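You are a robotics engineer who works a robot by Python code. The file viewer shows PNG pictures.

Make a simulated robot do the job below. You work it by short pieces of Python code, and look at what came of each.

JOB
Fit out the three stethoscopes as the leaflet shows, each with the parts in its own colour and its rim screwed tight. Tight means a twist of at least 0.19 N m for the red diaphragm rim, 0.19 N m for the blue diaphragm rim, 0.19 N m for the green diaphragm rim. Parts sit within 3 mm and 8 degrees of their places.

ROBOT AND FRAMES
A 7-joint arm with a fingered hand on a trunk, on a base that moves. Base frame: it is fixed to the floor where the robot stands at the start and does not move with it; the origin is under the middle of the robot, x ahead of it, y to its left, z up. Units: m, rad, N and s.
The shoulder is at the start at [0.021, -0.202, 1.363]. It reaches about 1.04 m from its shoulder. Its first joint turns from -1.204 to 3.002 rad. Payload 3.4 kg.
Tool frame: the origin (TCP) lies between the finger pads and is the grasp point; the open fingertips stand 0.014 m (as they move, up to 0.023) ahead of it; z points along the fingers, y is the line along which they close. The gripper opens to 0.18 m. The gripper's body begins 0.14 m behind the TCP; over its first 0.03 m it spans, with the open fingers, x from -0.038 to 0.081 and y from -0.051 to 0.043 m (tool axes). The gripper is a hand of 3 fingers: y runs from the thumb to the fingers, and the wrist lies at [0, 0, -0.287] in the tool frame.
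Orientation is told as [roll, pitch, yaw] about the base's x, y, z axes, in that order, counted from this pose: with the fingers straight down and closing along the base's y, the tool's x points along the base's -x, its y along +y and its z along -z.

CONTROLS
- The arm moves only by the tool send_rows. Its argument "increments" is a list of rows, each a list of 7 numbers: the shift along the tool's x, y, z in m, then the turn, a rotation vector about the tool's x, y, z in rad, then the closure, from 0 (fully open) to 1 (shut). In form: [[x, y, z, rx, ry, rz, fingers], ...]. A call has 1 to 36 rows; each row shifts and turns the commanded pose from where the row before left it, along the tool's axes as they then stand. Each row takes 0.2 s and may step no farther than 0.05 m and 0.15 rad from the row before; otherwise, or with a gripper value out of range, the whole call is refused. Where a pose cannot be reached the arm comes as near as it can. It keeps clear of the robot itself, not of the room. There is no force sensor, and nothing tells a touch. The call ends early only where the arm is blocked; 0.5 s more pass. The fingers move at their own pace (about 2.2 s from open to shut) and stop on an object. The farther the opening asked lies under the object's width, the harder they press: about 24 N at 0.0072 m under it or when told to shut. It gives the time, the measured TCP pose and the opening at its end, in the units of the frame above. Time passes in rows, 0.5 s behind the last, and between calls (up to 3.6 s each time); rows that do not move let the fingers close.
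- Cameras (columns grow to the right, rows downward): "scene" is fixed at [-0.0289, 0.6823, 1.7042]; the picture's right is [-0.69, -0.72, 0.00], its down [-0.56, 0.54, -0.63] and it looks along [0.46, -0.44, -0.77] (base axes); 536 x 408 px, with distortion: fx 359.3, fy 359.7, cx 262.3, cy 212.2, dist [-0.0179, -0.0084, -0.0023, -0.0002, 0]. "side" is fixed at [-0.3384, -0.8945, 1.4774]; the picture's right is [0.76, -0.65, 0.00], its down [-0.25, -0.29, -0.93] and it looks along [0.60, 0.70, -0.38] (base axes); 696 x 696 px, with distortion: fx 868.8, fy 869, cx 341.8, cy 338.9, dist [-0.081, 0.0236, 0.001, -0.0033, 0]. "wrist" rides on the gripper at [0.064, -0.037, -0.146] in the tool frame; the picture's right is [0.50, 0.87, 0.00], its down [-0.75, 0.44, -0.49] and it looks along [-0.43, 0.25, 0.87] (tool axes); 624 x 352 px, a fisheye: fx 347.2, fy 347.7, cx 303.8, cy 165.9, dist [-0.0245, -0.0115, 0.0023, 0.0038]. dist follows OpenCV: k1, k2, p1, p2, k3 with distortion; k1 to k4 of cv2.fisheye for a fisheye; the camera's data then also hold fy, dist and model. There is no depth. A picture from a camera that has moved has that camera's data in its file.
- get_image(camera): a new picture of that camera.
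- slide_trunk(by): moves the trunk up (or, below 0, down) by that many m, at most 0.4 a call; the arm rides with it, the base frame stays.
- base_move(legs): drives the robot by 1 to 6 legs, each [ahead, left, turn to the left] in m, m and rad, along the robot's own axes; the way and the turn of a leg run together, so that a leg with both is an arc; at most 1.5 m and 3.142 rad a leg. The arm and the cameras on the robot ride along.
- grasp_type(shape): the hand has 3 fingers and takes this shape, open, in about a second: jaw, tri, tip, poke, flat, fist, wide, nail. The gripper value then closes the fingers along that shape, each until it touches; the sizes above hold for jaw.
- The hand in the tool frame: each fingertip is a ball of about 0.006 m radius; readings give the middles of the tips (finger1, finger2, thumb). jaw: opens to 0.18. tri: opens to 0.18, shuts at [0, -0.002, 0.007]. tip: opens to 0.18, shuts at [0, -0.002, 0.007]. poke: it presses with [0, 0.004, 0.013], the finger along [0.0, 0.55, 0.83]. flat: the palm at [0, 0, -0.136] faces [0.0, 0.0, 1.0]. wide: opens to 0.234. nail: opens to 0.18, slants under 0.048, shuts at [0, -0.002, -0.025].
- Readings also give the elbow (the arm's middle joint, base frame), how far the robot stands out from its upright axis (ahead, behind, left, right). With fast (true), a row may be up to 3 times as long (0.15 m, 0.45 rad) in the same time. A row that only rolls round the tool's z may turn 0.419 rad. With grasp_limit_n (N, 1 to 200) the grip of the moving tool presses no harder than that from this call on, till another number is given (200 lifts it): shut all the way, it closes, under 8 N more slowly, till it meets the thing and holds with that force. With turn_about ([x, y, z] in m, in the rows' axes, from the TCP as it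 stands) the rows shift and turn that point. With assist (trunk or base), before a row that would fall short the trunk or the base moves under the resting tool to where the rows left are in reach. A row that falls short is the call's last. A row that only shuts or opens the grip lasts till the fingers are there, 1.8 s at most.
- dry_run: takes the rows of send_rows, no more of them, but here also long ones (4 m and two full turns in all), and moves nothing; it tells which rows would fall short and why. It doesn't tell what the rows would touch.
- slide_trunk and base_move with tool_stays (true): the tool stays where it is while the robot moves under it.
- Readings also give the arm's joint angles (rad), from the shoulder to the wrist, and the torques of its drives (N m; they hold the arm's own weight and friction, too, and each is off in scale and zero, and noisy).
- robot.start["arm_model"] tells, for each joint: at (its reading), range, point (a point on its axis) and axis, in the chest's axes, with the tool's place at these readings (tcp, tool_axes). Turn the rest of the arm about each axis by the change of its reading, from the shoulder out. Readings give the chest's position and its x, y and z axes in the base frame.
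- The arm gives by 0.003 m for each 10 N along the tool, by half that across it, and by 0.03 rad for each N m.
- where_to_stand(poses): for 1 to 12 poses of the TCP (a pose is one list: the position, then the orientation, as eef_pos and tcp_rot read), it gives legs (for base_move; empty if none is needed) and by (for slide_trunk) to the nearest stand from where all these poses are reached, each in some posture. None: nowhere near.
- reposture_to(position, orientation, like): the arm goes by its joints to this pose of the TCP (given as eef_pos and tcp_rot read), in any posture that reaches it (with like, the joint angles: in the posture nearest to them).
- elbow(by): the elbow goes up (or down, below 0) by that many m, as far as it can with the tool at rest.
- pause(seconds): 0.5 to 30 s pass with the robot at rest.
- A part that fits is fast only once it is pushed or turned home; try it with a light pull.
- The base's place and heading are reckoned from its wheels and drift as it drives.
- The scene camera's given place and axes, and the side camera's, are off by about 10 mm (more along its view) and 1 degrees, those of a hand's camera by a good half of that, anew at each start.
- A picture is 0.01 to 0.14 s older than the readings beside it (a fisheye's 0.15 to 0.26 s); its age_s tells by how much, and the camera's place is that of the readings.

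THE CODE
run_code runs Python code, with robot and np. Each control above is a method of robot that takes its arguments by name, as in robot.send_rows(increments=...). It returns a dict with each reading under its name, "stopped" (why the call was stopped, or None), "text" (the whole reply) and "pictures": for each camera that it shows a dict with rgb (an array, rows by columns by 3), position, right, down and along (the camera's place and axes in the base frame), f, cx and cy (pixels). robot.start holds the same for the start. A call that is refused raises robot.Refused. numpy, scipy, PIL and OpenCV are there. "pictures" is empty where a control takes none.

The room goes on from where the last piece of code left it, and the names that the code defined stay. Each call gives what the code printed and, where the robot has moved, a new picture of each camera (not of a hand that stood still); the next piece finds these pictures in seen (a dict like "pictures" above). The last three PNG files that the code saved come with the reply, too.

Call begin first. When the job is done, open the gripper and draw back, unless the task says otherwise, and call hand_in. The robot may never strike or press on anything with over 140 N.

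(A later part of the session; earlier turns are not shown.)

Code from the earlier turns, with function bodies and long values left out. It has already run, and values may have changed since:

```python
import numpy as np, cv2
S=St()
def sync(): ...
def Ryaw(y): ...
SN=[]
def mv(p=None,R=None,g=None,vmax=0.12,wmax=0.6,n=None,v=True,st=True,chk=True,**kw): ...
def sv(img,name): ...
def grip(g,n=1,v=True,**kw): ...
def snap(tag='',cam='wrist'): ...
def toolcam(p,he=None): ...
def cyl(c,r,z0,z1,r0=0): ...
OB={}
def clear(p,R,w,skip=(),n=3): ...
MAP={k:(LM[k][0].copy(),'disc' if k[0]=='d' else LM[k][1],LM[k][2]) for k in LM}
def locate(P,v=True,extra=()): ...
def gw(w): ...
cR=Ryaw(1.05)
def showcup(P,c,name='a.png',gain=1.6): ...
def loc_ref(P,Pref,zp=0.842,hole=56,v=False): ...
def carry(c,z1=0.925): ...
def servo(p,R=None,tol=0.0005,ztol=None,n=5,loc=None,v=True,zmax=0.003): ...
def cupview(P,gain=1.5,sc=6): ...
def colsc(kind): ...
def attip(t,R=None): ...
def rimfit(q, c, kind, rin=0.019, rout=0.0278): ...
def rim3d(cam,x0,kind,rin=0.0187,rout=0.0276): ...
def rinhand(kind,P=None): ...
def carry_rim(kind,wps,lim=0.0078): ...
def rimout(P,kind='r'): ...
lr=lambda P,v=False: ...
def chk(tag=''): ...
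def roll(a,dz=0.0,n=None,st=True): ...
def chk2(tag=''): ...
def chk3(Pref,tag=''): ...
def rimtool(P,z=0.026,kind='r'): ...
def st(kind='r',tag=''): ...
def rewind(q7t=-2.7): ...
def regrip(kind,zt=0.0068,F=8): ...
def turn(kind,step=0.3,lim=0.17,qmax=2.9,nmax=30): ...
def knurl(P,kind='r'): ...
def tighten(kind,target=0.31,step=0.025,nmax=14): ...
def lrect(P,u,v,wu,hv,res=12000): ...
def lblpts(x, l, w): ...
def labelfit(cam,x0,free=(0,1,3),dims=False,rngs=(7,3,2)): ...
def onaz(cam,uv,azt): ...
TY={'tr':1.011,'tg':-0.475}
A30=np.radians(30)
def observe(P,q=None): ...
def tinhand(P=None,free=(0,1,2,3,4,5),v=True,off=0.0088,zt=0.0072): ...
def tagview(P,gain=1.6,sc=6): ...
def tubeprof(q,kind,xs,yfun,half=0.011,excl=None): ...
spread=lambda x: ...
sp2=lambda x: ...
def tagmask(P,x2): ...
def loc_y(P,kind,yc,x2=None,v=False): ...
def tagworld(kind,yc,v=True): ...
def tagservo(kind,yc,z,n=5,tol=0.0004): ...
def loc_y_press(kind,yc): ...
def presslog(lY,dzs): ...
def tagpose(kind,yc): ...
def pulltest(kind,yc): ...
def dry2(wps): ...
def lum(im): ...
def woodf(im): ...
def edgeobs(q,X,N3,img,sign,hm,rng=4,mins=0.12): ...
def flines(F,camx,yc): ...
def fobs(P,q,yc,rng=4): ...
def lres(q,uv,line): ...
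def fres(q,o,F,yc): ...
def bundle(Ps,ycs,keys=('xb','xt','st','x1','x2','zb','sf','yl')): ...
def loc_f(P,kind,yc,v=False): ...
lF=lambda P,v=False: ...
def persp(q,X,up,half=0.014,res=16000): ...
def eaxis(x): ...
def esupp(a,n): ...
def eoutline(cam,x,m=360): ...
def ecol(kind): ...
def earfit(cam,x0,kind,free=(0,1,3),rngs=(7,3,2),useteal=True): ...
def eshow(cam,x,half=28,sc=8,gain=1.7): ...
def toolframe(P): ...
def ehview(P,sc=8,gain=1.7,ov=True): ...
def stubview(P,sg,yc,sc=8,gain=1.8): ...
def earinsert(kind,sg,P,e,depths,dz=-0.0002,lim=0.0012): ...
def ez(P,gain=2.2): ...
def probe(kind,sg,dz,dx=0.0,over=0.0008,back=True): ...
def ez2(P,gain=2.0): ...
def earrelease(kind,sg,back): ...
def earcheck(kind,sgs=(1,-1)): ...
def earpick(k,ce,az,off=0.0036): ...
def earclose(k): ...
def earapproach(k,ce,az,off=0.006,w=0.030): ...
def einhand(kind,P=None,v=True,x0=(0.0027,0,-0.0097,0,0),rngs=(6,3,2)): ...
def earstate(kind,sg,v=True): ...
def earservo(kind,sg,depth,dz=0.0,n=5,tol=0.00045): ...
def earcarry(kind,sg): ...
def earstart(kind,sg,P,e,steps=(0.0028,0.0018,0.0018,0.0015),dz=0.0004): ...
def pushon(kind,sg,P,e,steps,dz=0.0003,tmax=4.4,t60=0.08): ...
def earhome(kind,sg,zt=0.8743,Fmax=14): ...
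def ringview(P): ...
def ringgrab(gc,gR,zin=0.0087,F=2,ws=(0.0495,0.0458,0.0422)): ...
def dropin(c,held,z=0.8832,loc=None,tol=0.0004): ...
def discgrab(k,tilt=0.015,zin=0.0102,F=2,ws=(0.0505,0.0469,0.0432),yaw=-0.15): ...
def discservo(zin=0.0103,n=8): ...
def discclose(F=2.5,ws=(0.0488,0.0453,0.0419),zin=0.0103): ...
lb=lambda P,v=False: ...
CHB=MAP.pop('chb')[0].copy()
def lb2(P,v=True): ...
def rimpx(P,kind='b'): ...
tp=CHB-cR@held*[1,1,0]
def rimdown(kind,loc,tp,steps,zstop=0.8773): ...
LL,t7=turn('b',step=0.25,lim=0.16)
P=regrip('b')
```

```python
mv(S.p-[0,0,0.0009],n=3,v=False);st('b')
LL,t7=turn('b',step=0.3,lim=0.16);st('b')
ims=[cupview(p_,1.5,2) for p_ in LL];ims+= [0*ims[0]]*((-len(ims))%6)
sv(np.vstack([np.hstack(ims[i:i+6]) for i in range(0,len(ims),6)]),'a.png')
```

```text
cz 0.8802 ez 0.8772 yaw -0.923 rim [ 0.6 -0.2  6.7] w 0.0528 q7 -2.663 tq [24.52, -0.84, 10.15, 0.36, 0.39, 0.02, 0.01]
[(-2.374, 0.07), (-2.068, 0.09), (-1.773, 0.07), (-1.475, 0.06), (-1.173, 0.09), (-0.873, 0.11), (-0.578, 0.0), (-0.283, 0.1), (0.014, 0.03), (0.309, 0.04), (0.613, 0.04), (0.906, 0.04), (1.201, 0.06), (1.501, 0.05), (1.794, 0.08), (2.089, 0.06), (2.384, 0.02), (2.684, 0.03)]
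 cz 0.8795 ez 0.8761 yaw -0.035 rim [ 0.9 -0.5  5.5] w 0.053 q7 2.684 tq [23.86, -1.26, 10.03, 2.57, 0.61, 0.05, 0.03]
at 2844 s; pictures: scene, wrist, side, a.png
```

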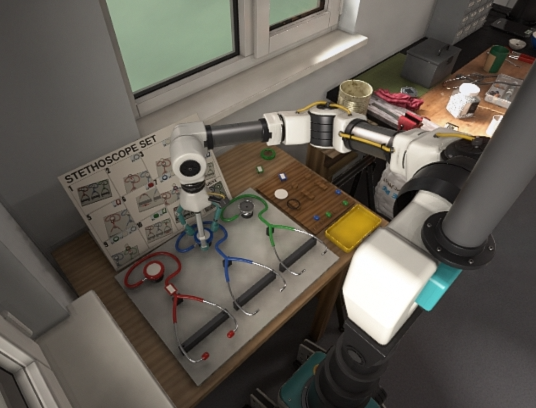

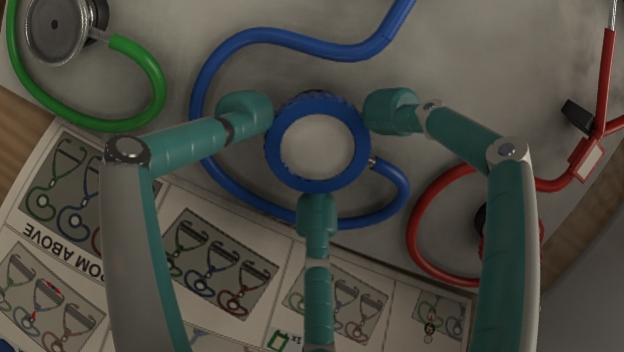

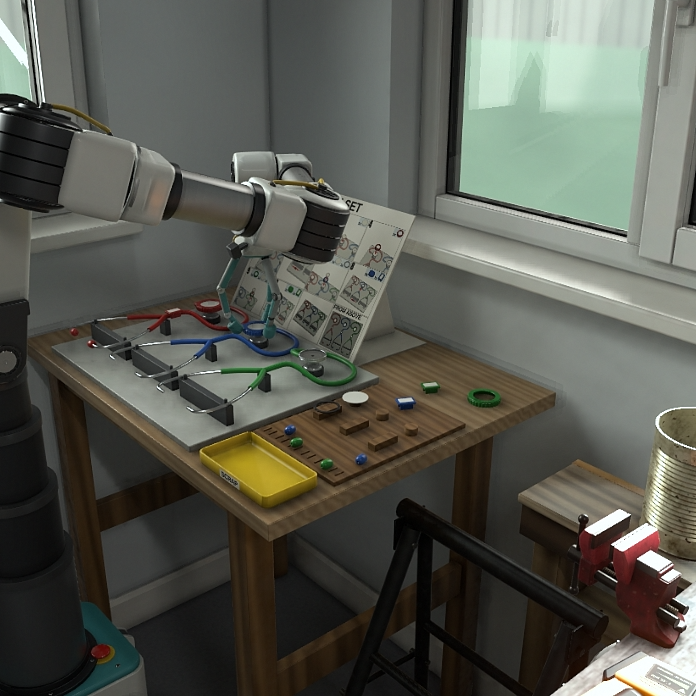

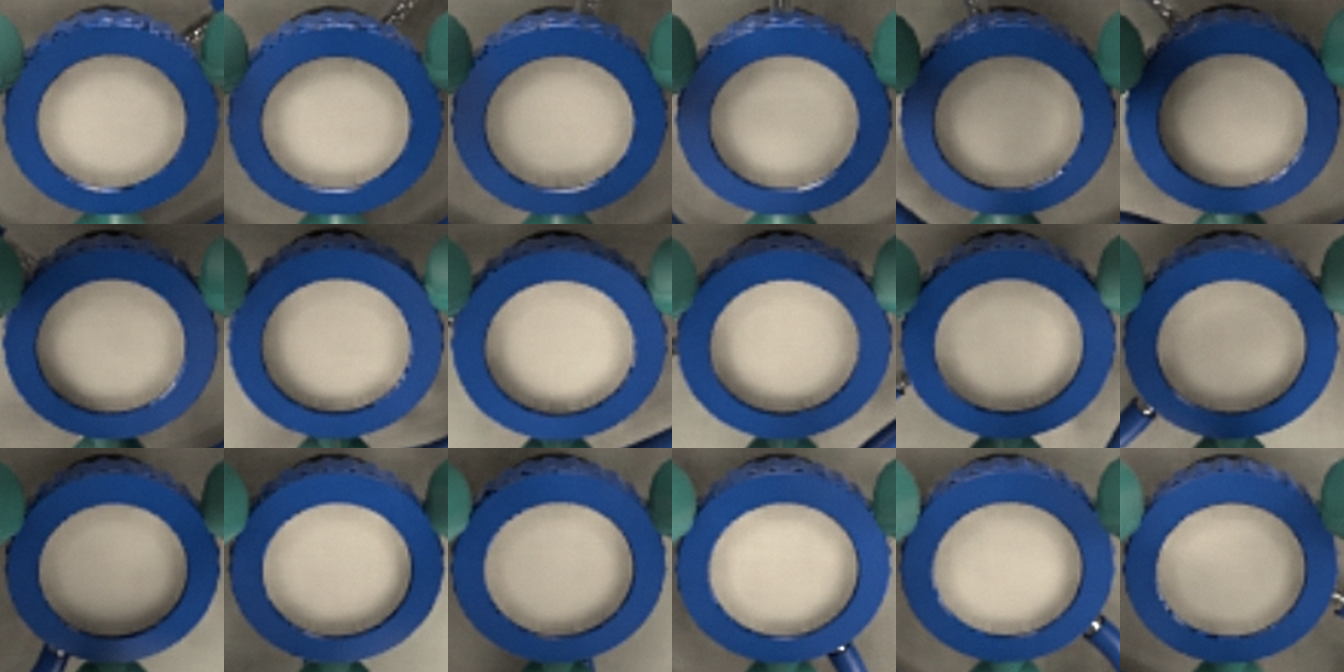

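```python
def rimpass(kind,step=0.25,press=0.0009,q7t=-2.7):
    grip(gw(0.068),2,v=False);P=st(kind,'open')
    mv(S.p+[0,0,0.02],vmax=0.04,v=False);rewind(q7t)
    P=regrip(kind)
    if press: mv(S.p-[0,0,press],n=3,v=False)
    LL,t7=turn(kind,step=step,lim=0.16);st(kind)
    ims=[cupview(p_,1.5,2) for p_ in LL];ims+= [0*ims[0]]*((-len(ims))%6)
    sv(np.vstack([np.hstack(ims[i:i+6]) for i in range(0,len(ims),6)]),'a.png');return LL,t7
LL,t7=rimpass('b')
```

```text
open cz 0.8795 ez 0.8762 yaw -0.037 rim [ 0.9 -0.5  5.7] w 0.0683 q7 2.684 tq [23.84, -1.63, 9.54, 2.72, 0.7, 0.09, 0.02]
 rim off [ 0.   0.3 -2.7]
 rim off [-0.8 -0.2  0.1]
g 0.7333333333333334 w 0.0538 [[0.028, 0.0161, 0.0072], [-0.0282, 0.0156, 0.0071], [0.0006, -0.0312, 0.0076]]
 cz 0.8791 ez 0.8759 yaw -0.925 rim [ 0.4 -0.7  6.1] w 0.0538 q7 -2.662 tq [24.55, -1.28, 10.52, 0.79, 0.57, -0.17, 0.0]
[(-2.414, 0.02), (-2.168, 0.07), (-1.909, 0.07), (-1.665, 0.09), (-1.422, 0.04), (-1.169, 0.11), (-0.92, 0.08), (-0.672, 0.07), (-0.429, 0.05), (-0.182, 0.06), (0.068, 0.06), (0.321, 0.05), (0.565, 0.02), (0.813, 0.07), (1.056, 0.07), (1.307, 0.04), (1.55, 0.05), (1.798, 0.03), (2.042, 0.03), (2.286, 0.02), (2.531, 0.04), (2.772, 0.08)]
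 cz 0.8776 ez 0.8748 yaw -0.135 rim [ 1.1 -0.9  4.7] w 0.0531 q7 2.772 tq [23.79, -1.09, 9.74, 2.71, 0.41, 0.21, 0.08]
at 2933 s; pictures: scene, wrist, side, a.png
```

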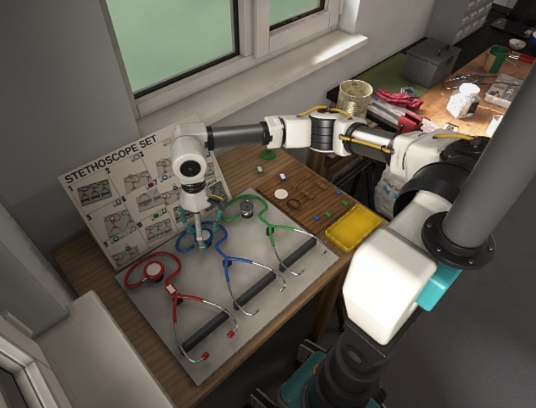

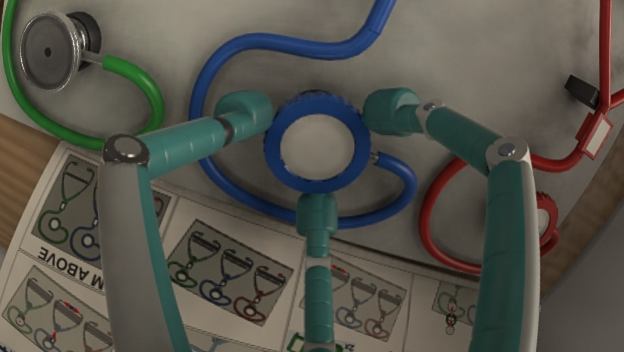

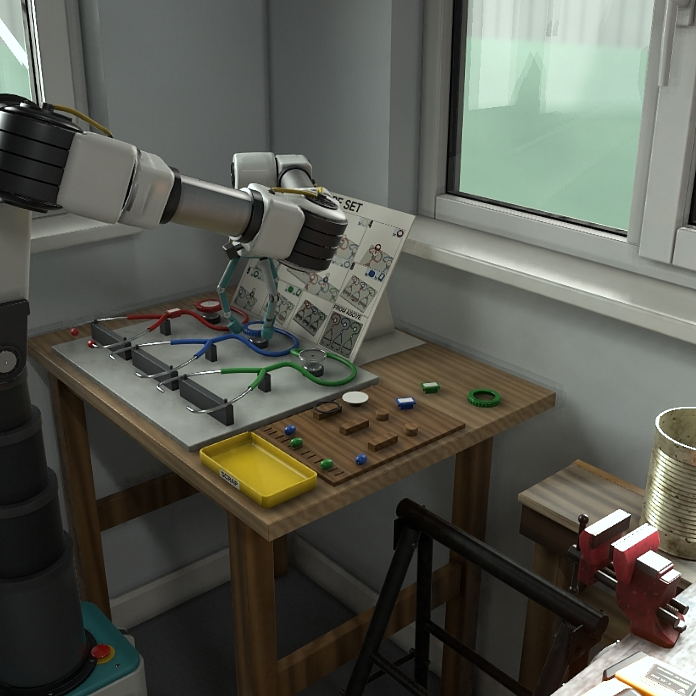

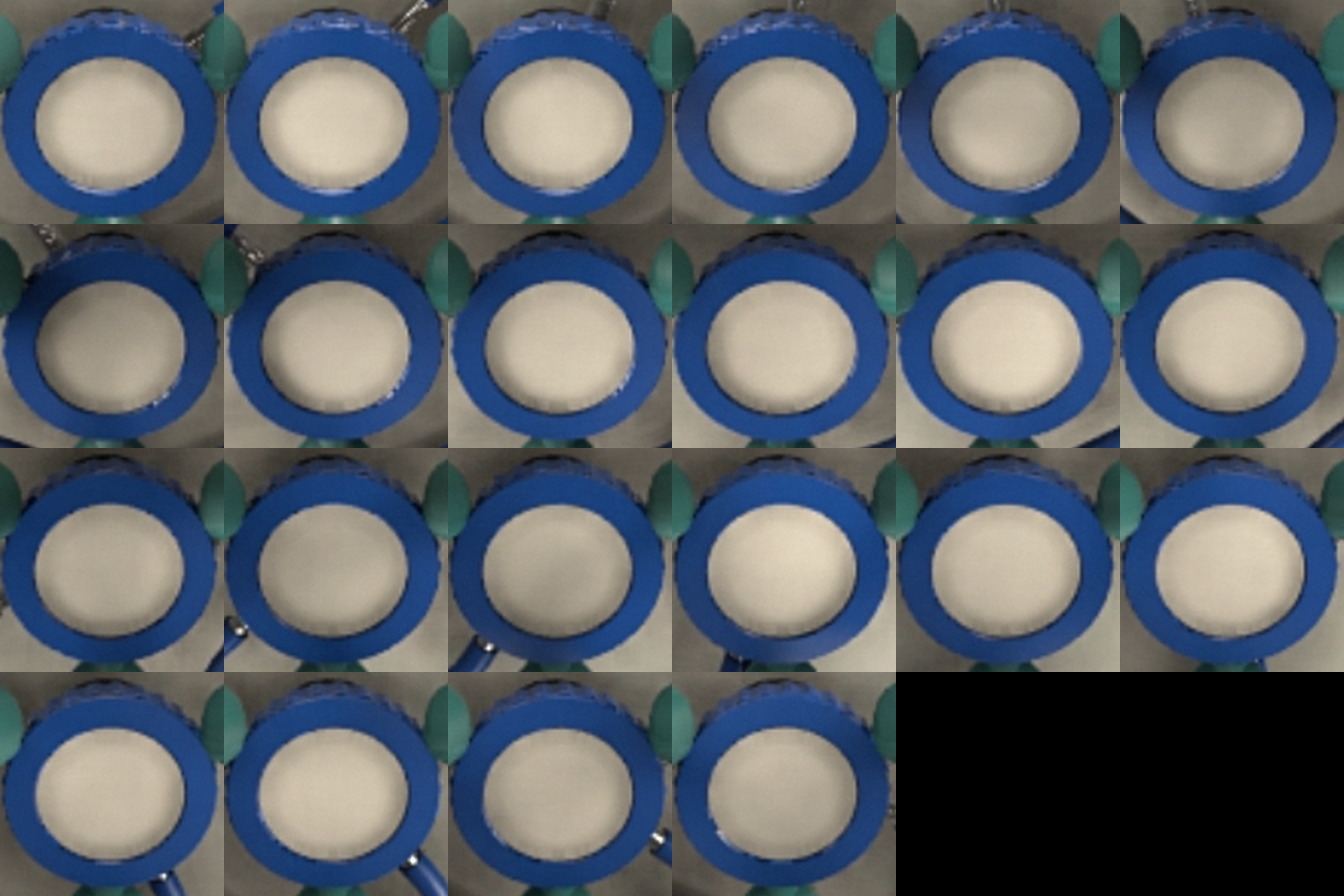

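```python
LL,t7=rimpass('b',step=0.15,press=0.0)
```

```text
open cz 0.8776 ez 0.8747 yaw -0.137 rim [ 1.1 -0.6  4.9] w 0.068 q7 2.773 tq [23.4, -2.15, 9.7, 3.03, 0.69, 0.12, 0.01]
 rim off [-0.   0.7 -1.1]
 rim off [ 0.4  0.2 -0. ]
g 0.7333333333333334 w 0.0526 [[0.0264, 0.0163, 0.0064], [-0.0275, 0.0164, 0.0063], [-0.0004, -0.0321, 0.0066]]
 cz 0.8783 ez 0.8748 yaw -0.938 rim [ 0.3 -0.6  5.8] w 0.0526 q7 -2.653 tq [24.84, -0.81, 10.87, 0.88, 0.57, -0.07, 0.01]
[(-2.503, 0.21)]
 cz 0.8783 ez 0.8747 yaw -1.079 rim [0.  0.1 6.2] w 0.0524 q7 -2.503 tq [24.6, -1.31, 10.83, 1.81, 1.43, 0.39, 0.21]
at 2959 s; pictures: scene, wrist, side, a.png
```

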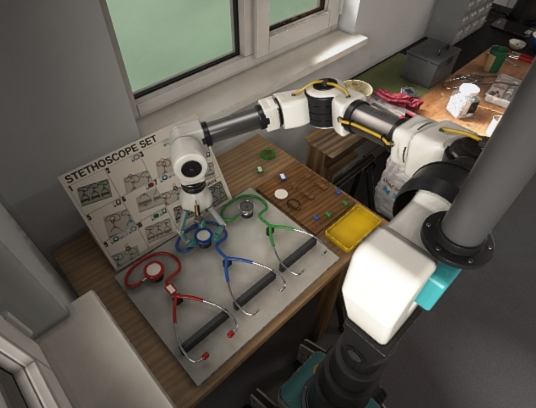

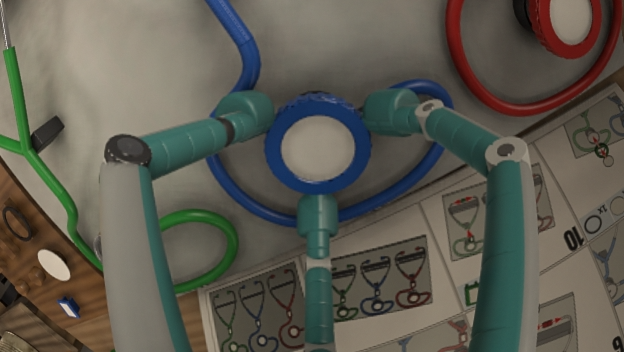

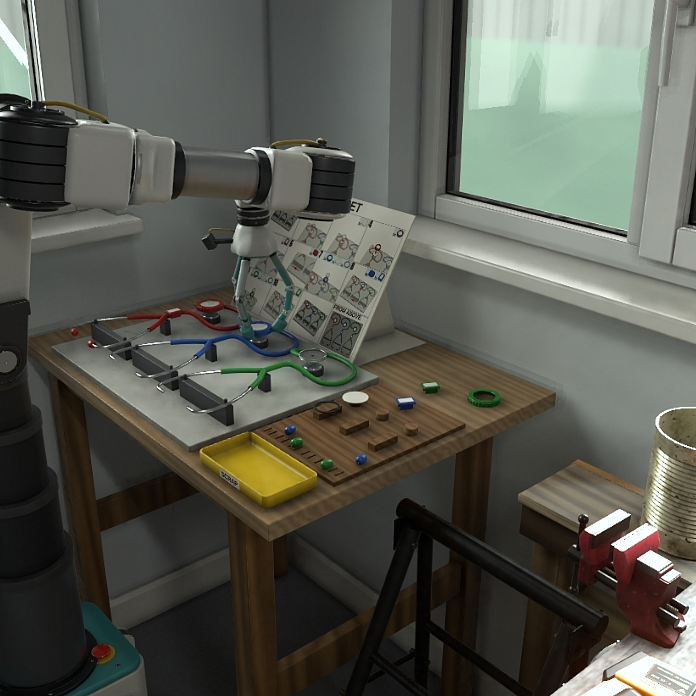

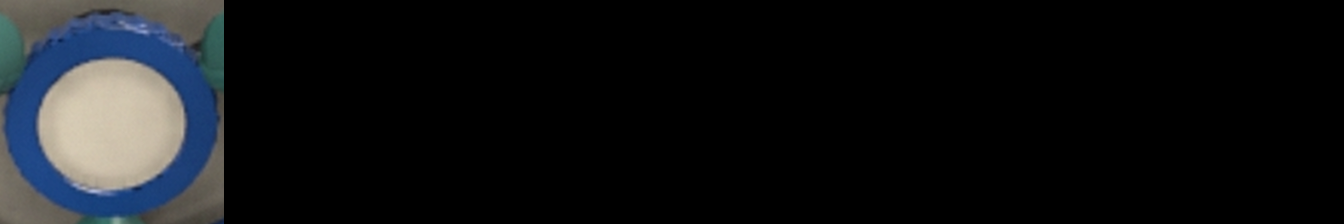

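```python
LL,T7=tighten('b');st('b')
sv(np.vstack([knurl(p_,'b') for p_ in LL]),'a.png')
```

```text
q7 -2.478 yaw -1.104 t7 0.13 w 0.0526 [ 0.524  2.58  -1.583]
 q7 -2.457 yaw -1.127 t7 0.22 w 0.0528 [ 0.535  2.58  -1.583]
 q7 -2.435 yaw -1.151 t7 0.18 w 0.0528 [ 0.542  2.58  -1.583]
 q7 -2.405 yaw -1.18 t7 0.24 w 0.0528 [ 0.523  2.599 -1.583]
 q7 -2.386 yaw -1.199 t7 0.22 w 0.0528 [ 0.529  2.588 -1.583]
 q7 -2.358 yaw -1.23 t7 0.25 w 0.0528 [ 0.529  2.608 -1.583]
 q7 -2.339 yaw -1.251 t7 0.27 w 0.0528 [ 0.529  2.608 -1.583]
 q7 -2.307 yaw -1.277 t7 0.29 w 0.0524 [ 0.521  2.608 -1.583]
 q7 -2.285 yaw -1.305 t7 0.31 w 0.0527 [ 0.522  2.608 -1.583]
 q7 -2.262 yaw -1.326 t7 0.28 w 0.0532 [ 0.501  2.631 -1.583]
 q7 -2.239 yaw -1.35 t7 0.33 w 0.053 [ 0.501  2.631 -1.583]
 q7 -2.213 yaw -1.373 t7 0.29 w 0.053 [ 0.501  2.631 -1.583]
 q7 -2.194 yaw -1.398 t7 0.3 w 0.053 [ 0.501  2.631 -1.583]
 q7 -2.169 yaw -1.424 t7 0.4 w 0.053 [ 0.501  2.642 -1.583]
 cz 0.8783 ez 0.8743 yaw -1.424 rim [ 0.5 -0.5  5.9] w 0.053 q7 -2.169 tq [25.92, -0.19, 11.59, 0.42, 0.58, 0.11, 0.4]
at 3000 s; pictures: scene, wrist, side, a.png
```

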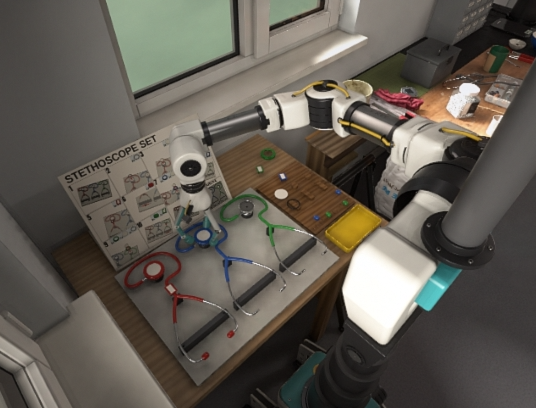

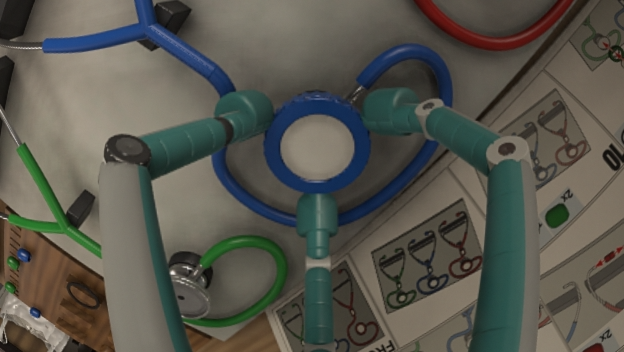

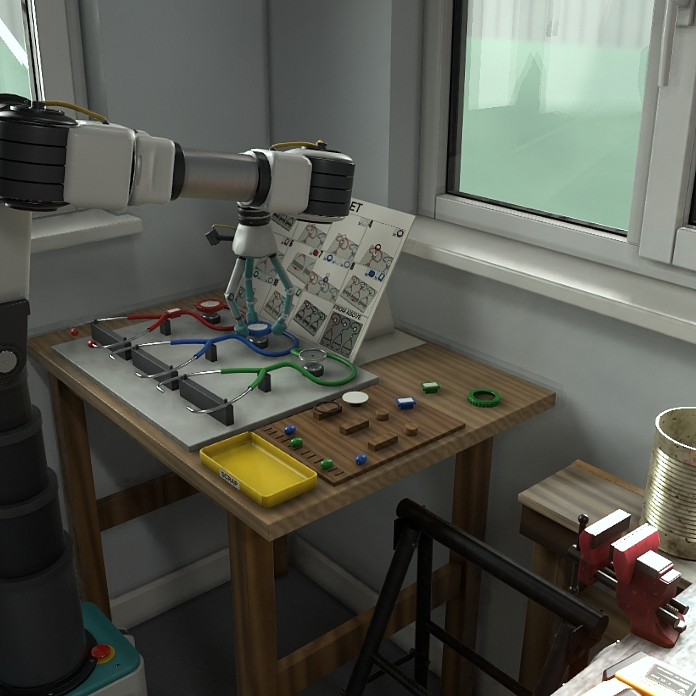

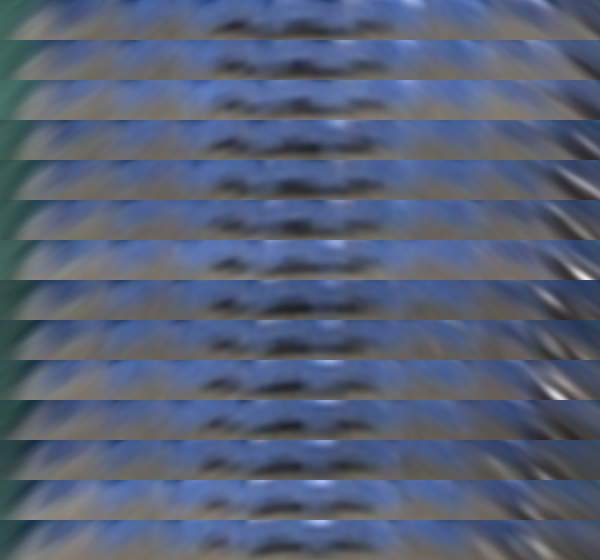

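```python
grip(gw(0.068),2,v=False);P=st('b','open')
mv(S.p+[0,0,0.03],vmax=0.04,v=False)
a_=1.62-S.r['joint angles'][6];roll(a_,n=int(np.ceil(abs(a_)/0.25)));mv(S.p+[0,0,-0.012],cR,v=False)
P=snap();print(lb2(P)[0]);x=rim3d(P['q'],np.r_[CHB[:2],0.870,0,0],'b');print('blue rim',x,rimfit(P['q'],np.r_[CHB[:2],0.870],'b'))
MAP['rimb']=(np.r_[CHB[:2],0.870],'rim','b');showcup(P,CHB)
```

```text
open cz 0.8783 ez 0.8754 yaw -1.434 rim [ 0.4 -0.5  7.3] w 0.0679 q7 -2.159 tq [24.44, -1.21, 10.11, 1.03, 0.72, 0.1, 0.01]
  ref n 160 med 0.24 d [-0.1 -0.   0.3 -1.   2.2  0.8]
[0.5403 0.3878 0.8943]
blue rim [ 0.5399  0.3865  0.869   0.0319 -0.0079] (array([0.5399, 0.3871, 0.87  ]), array([0.0195, 0.027 ]), [40, 50])
at 3017 s; pictures: scene, wrist, side, a.png
```

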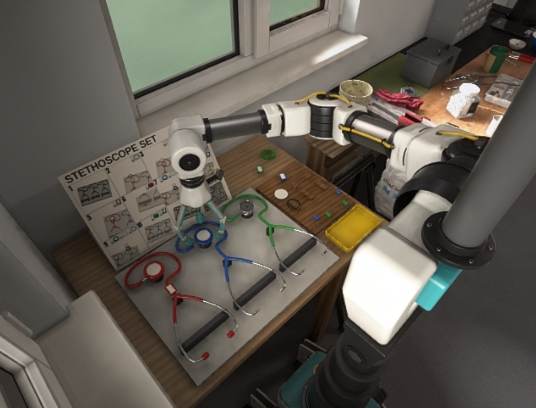

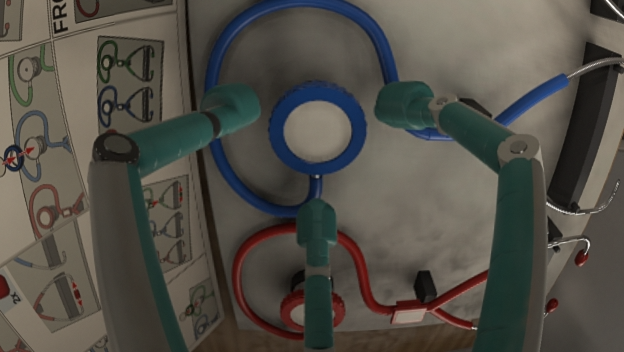

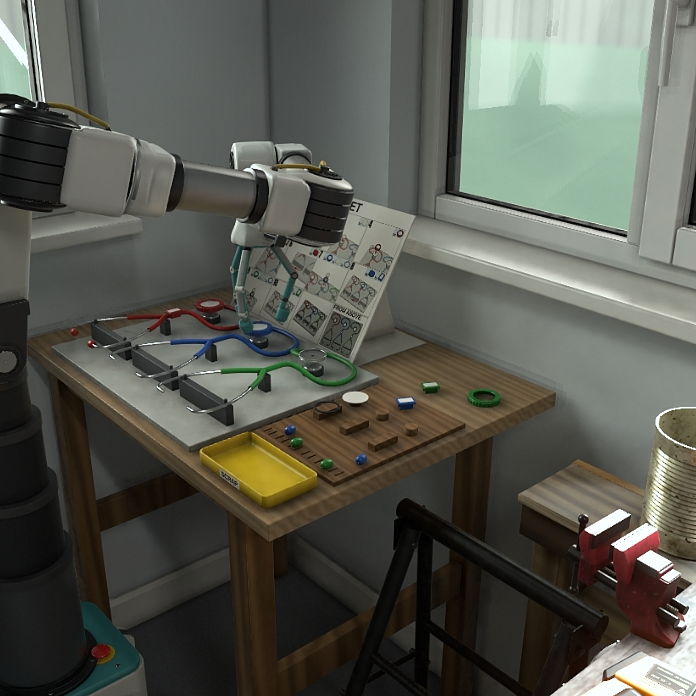

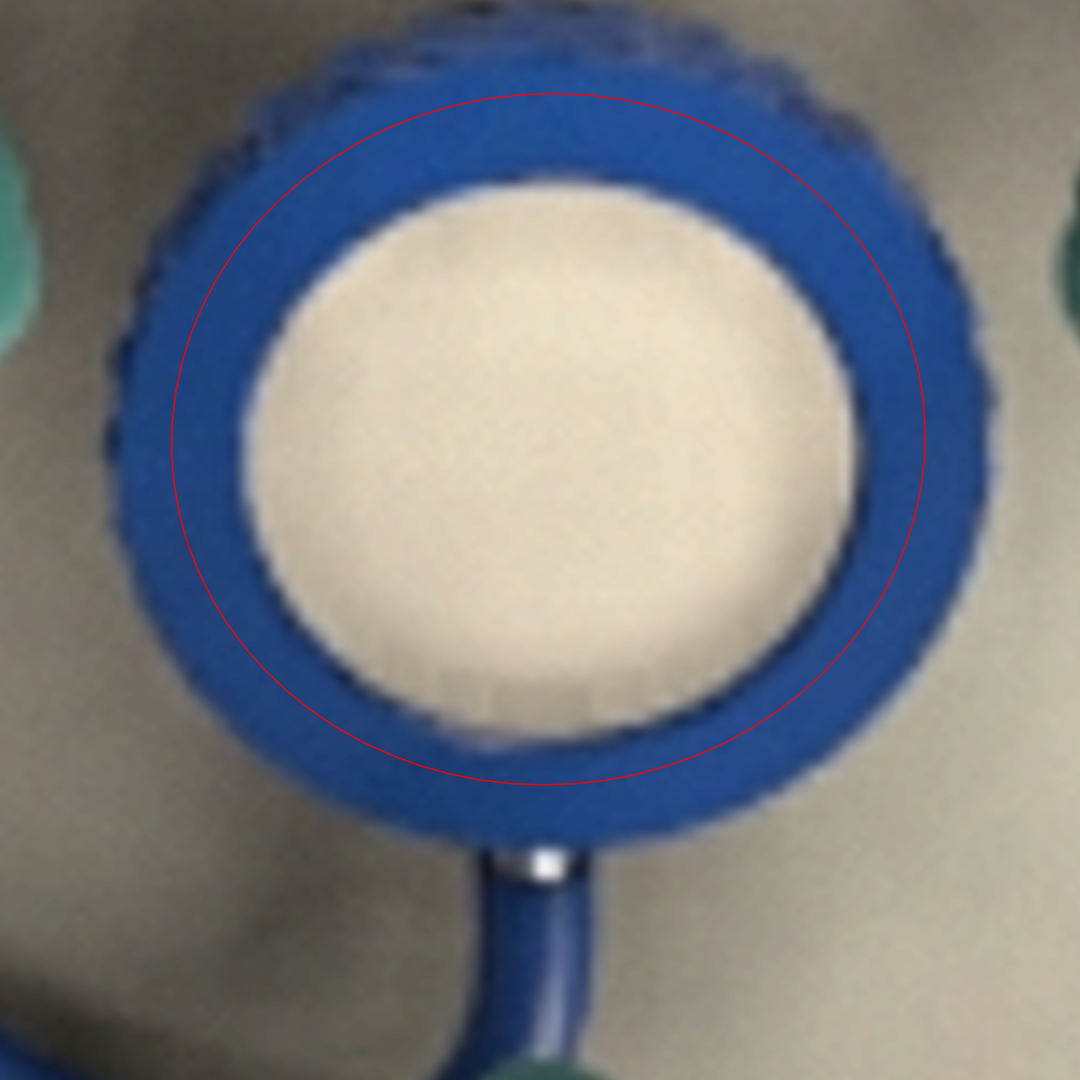

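```python
ims=[cv2.resize(np.clip(SN[i]['rgb']*1.4,0,255).astype(np.uint8),None,fx=1.6,fy=1.6,interpolation=cv2.INTER_CUBIC) for i in range(2,8)]
sv(np.vstack([np.hstack(ims[i:i+2]) for i in (0,2,4)]),'a.png')
```

```text
at 3017 s; pictures: a.png
```

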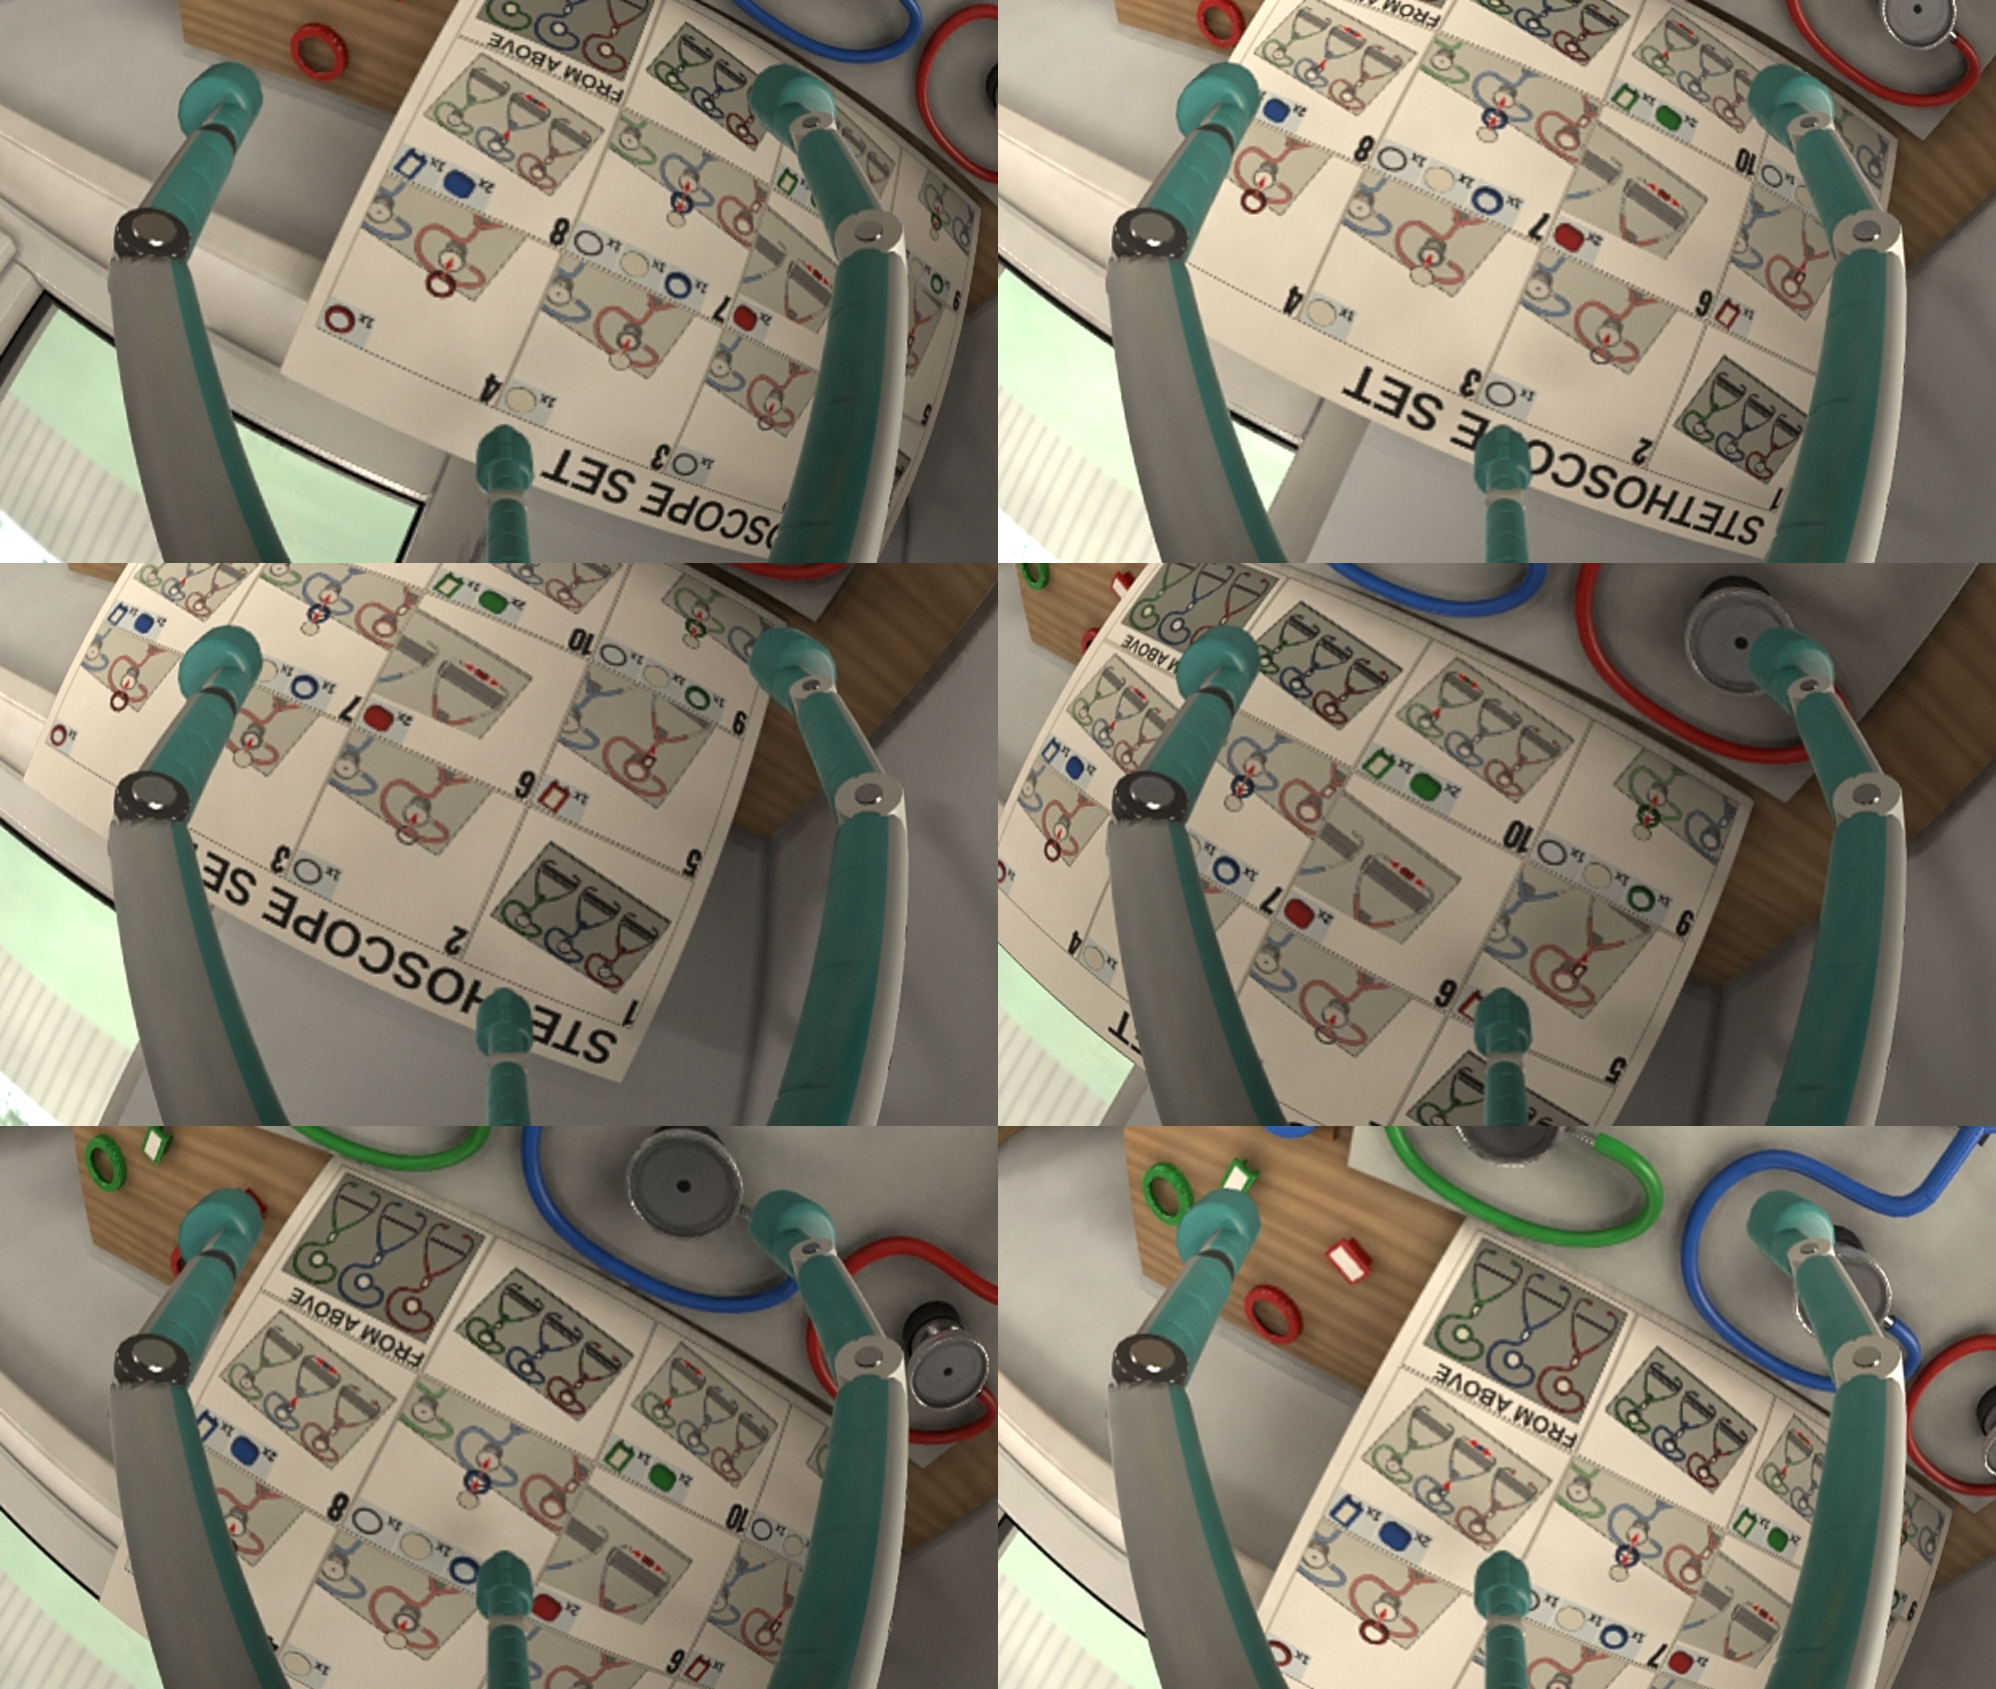

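```python
for k in ['d2','d3']:
    cc=OB[k].mean(0);print(k,cc);OB[k]=cyl(cc,0.011,0.83,0.838)
for k in ['k2','k3','er1','er2']: OB.pop(k,None)
def tagpick_pose(k,flip):
    ct=MAP[k][0];az=TY[k]+np.pi*flip;R=Ryaw(az-np.pi/6);return ct+0.0088*np.array([np.cos(az),np.sin(az),0])+[0,0,0.0072],R
gp,gR=tagpick_pose('tb',1);print(gp,clear(gp,gR,0.036,n=4))
mv([S.p[0],S.p[1],0.93],vmax=0.06,v=False);mv([0.53,0.22,0.93],Ryaw(1.5),v=False);mv([gp[0],gp[1],0.89],gR,g=gw(0.036))
grip(gw(0.036),1,grasp_limit_n=3)
mv([gp[0],gp[1],0.872],vmax=0.04,v=False)
P=servo(gp+[0,0,0.018],gR,tol=0.0005,ztol=0.001,n=4,zmax=0.006);locate(P)
print(labelfit(P['q'],np.r_[MAP['tb'][0],TY['tb']])); sv(tagview(P),'a.png')
```

```text
d2 [0.522  0.0173 0.8369]
d3 [ 0.5222 -0.0482  0.8369]
[0.569  0.0242 0.8472] tb 4.8 d2 6.6 d1 14.3 tg 39.5
s4 t 3031.8 pos [0.5727 0.0231 0.8871] rpy [0.001 0.001 2.151] err mm [ 3.7 -1.1 -2.9] rot [-0.001  0.     0.007] w 0.0356 q [ 1.28  0.97 -1.41  1.48 -1.74  1.46 -0.07]
g 0.8 w 0.0356 [[0.0214, 0.0128, 0.0071], [-0.0211, 0.0118, 0.0072], [0.0003, -0.0243, 0.0071]]
  servo err mm [-2.43  2.   -3.45] mrad [ 2.4 -0.9 -5.5]
  servo err mm [-1.56 -1.09  0.08] mrad [ 2.   0.3 -4.3]
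  servo err mm [-0.01 -0.06 -0.42] mrad [ 3.  -0.7 -4.4]
  loc {'d1': 0.3, 'eg1': 0.7, 'chg': 8.0, 'tb': 0.0} d [ 0.3 -0.5  0.5  0.1 -0.3 -1.9]
(array([ 0.5768,  0.0202,  0.84  , -0.4742,  0.    ,  0.    ]), 68)
at 3043 s; pictures: scene, wrist, side, a.png
```

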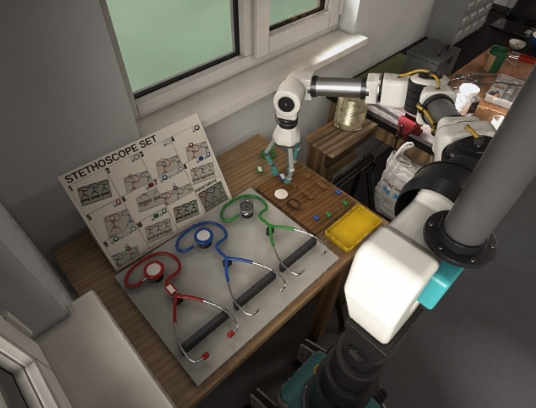

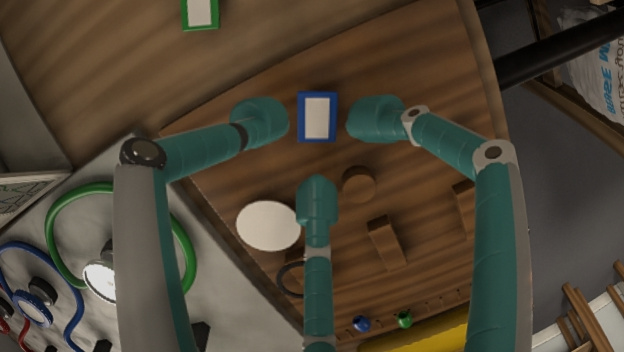

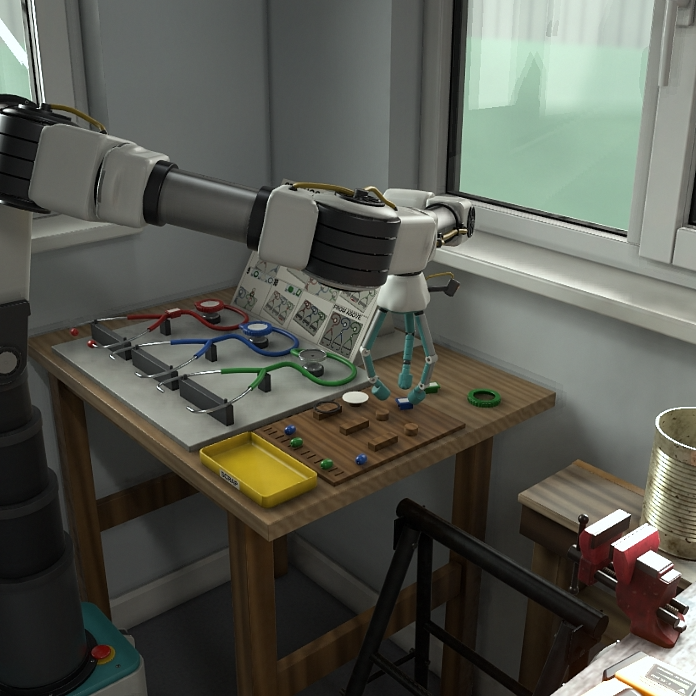

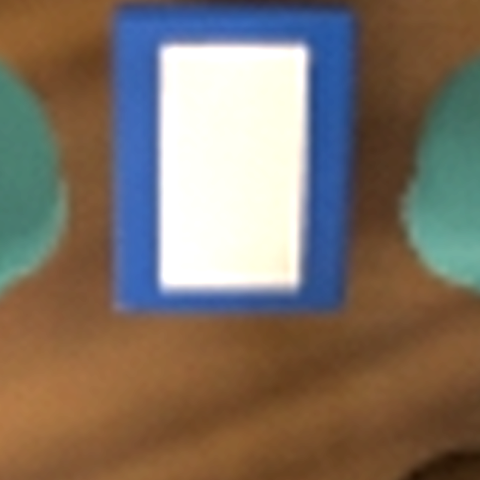

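```python
mv(S.p-[0,0,0.0175],vmax=0.02,v=False);P=servo(gp,gR,tol=0.0005,ztol=0.0005,n=5,zmax=0.002)
P,x,x2=tinhand(P);print(P['tcp'][0],S.r['joint torques']);sv(tagview(P),'a.png')
```

```text
servo err mm [ 0.14  0.01 -0.59] mrad [ 0.9 -0.1 -6.3]
  servo err mm [ 0.04 -0.79  0.3 ] mrad [ 1.6  0.3 -6.7]
  servo err mm [-0.33 -0.44 -0.26] mrad [ 1.5  0.4 -6.6]
  servo err mm [-0.21  0.87 -0.31] mrad [ 1.8  0.5 -6.4]
  servo err mm [-0.2   0.86 -0.28] mrad [ 1.8  0.6 -6.4]
  servo err mm [ 0.19 -0.99 -0.08] mrad [ 1.8  0.4 -7.1]
tag in hand (along,across,z) [9.45 0.88 7.2 ] yaw 0.002 | free [10.37  0.82  5.08] [0.003 0.005 0.009] 68 w 0.0356
[0.5688 0.0252 0.8473] [19.73, 4.11, 10.27, 1.38, 0.62, 0.03, 0.01]
at 3065 s; pictures: scene, wrist, side, a.png
```

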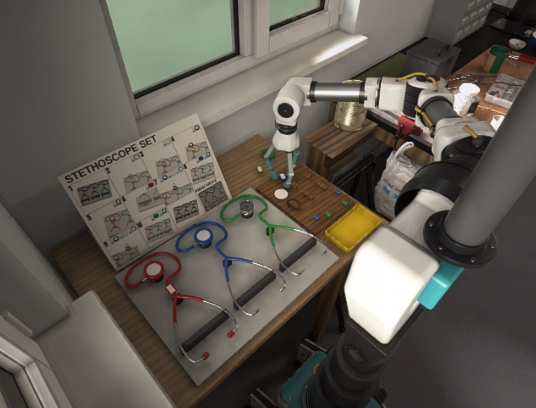

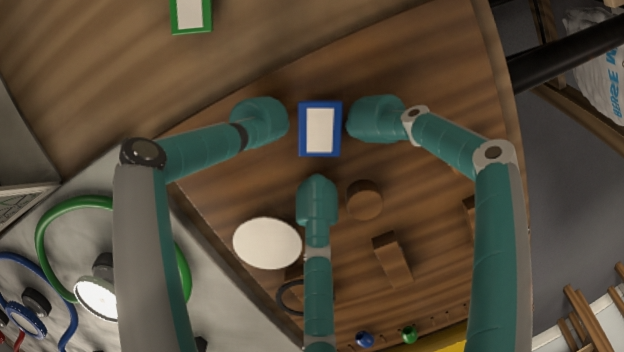

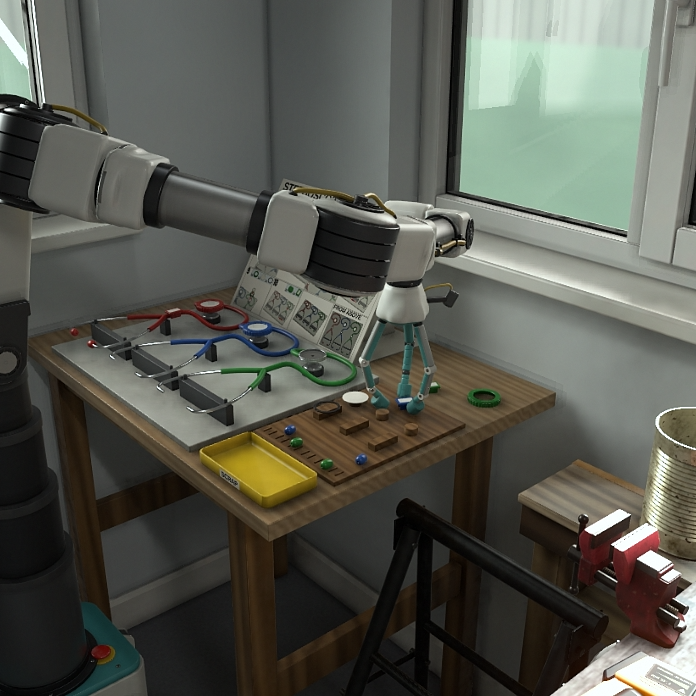

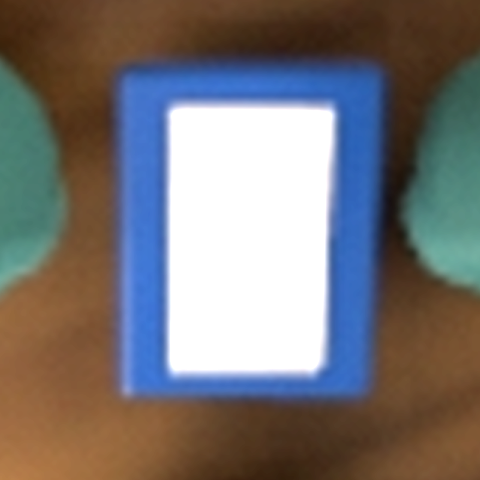

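```python
def fine(gp,tol=0.0005,n=6,loc=None,gain=0.4):
    P=SN[-1]
    for i in range(n):
        e=gp-P['tcp'][0]
        if np.linalg.norm(e[:2])<tol and abs(e[2])<0.0007: break
        mv(S.p+e*gain,n=3,v=False);P=snap();(loc or locate)(P,False);print('  fine',np.round((gp-P['tcp'][0])*1000,2))
    return P
P=fine(gp);P,x,x2=tinhand(P);LL=[P]
if abs(x[0]*np.sin(A30)+x[1]*np.cos(A30))<0.0007:
    MAP.pop('tb');TY.pop('tb');OB.pop('tb')
    for w in [0.028,0.0245,0.0213]:
        grip(gw(w),2,v=False,grasp_limit_n=3);LL.append(tinhand()[0])
    mv(S.p+[0,0,0.003],n=4,v=False);LL.append(tinhand()[0]);print(locate(LL[-1])[0])
    S.r=robot.pause(seconds=3);LL.append(tinhand()[0])
sv(np.hstack([tagview(p_,1.5,3) for p_ in LL]),'a.png')
```

```text
fine [ 0.18 -1.   -0.09]
  fine [-0.02  0.38  0.48]
tag in hand (along,across,z) [ 8.39 -0.23  7.2 ] yaw 0.009 | free [ 8.87 -0.25  6.11] [ 0.009  0.015 -0.008] 68 w 0.0356
tag in hand (along,across,z) [8.13 0.27 7.2 ] yaw 0.017 | free [9.34 0.18 4.43] [0.016 0.014 0.021] 68 w 0.029
tag in hand (along,across,z) [ 7.42 -0.3   7.2 ] yaw 0.026 | free [ 8.45 -0.35  4.96] [ 0.028  0.054 -0.016] 68 w 0.0237
tag in hand (along,across,z) [ 7.2  -0.23  7.2 ] yaw 0.042 | free [ 8.   -0.3   5.46] [ 0.043 -0.011 -0.011] 68 w 0.0232
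tag in hand (along,across,z) [ 6.98 -0.35  7.2 ] yaw 0.039 | free [ 7.92 -0.42  5.07] [ 0.039 -0.004  0.023] 68 w 0.0233
  loc {'d1': 0.0, 'eg1': 0.0} d [-0.2  0.7  0.3  1.   0.6  0.4]
[0.5684 0.0241 0.8491]
tag in hand (along,across,z) [ 6.98 -0.35  7.2 ] yaw 0.039 | free [ 7.89 -0.41  5.15] [ 0.038 -0.006  0.021] 68 w 0.0232
at 3082 s; pictures: scene, wrist, side, a.png
```

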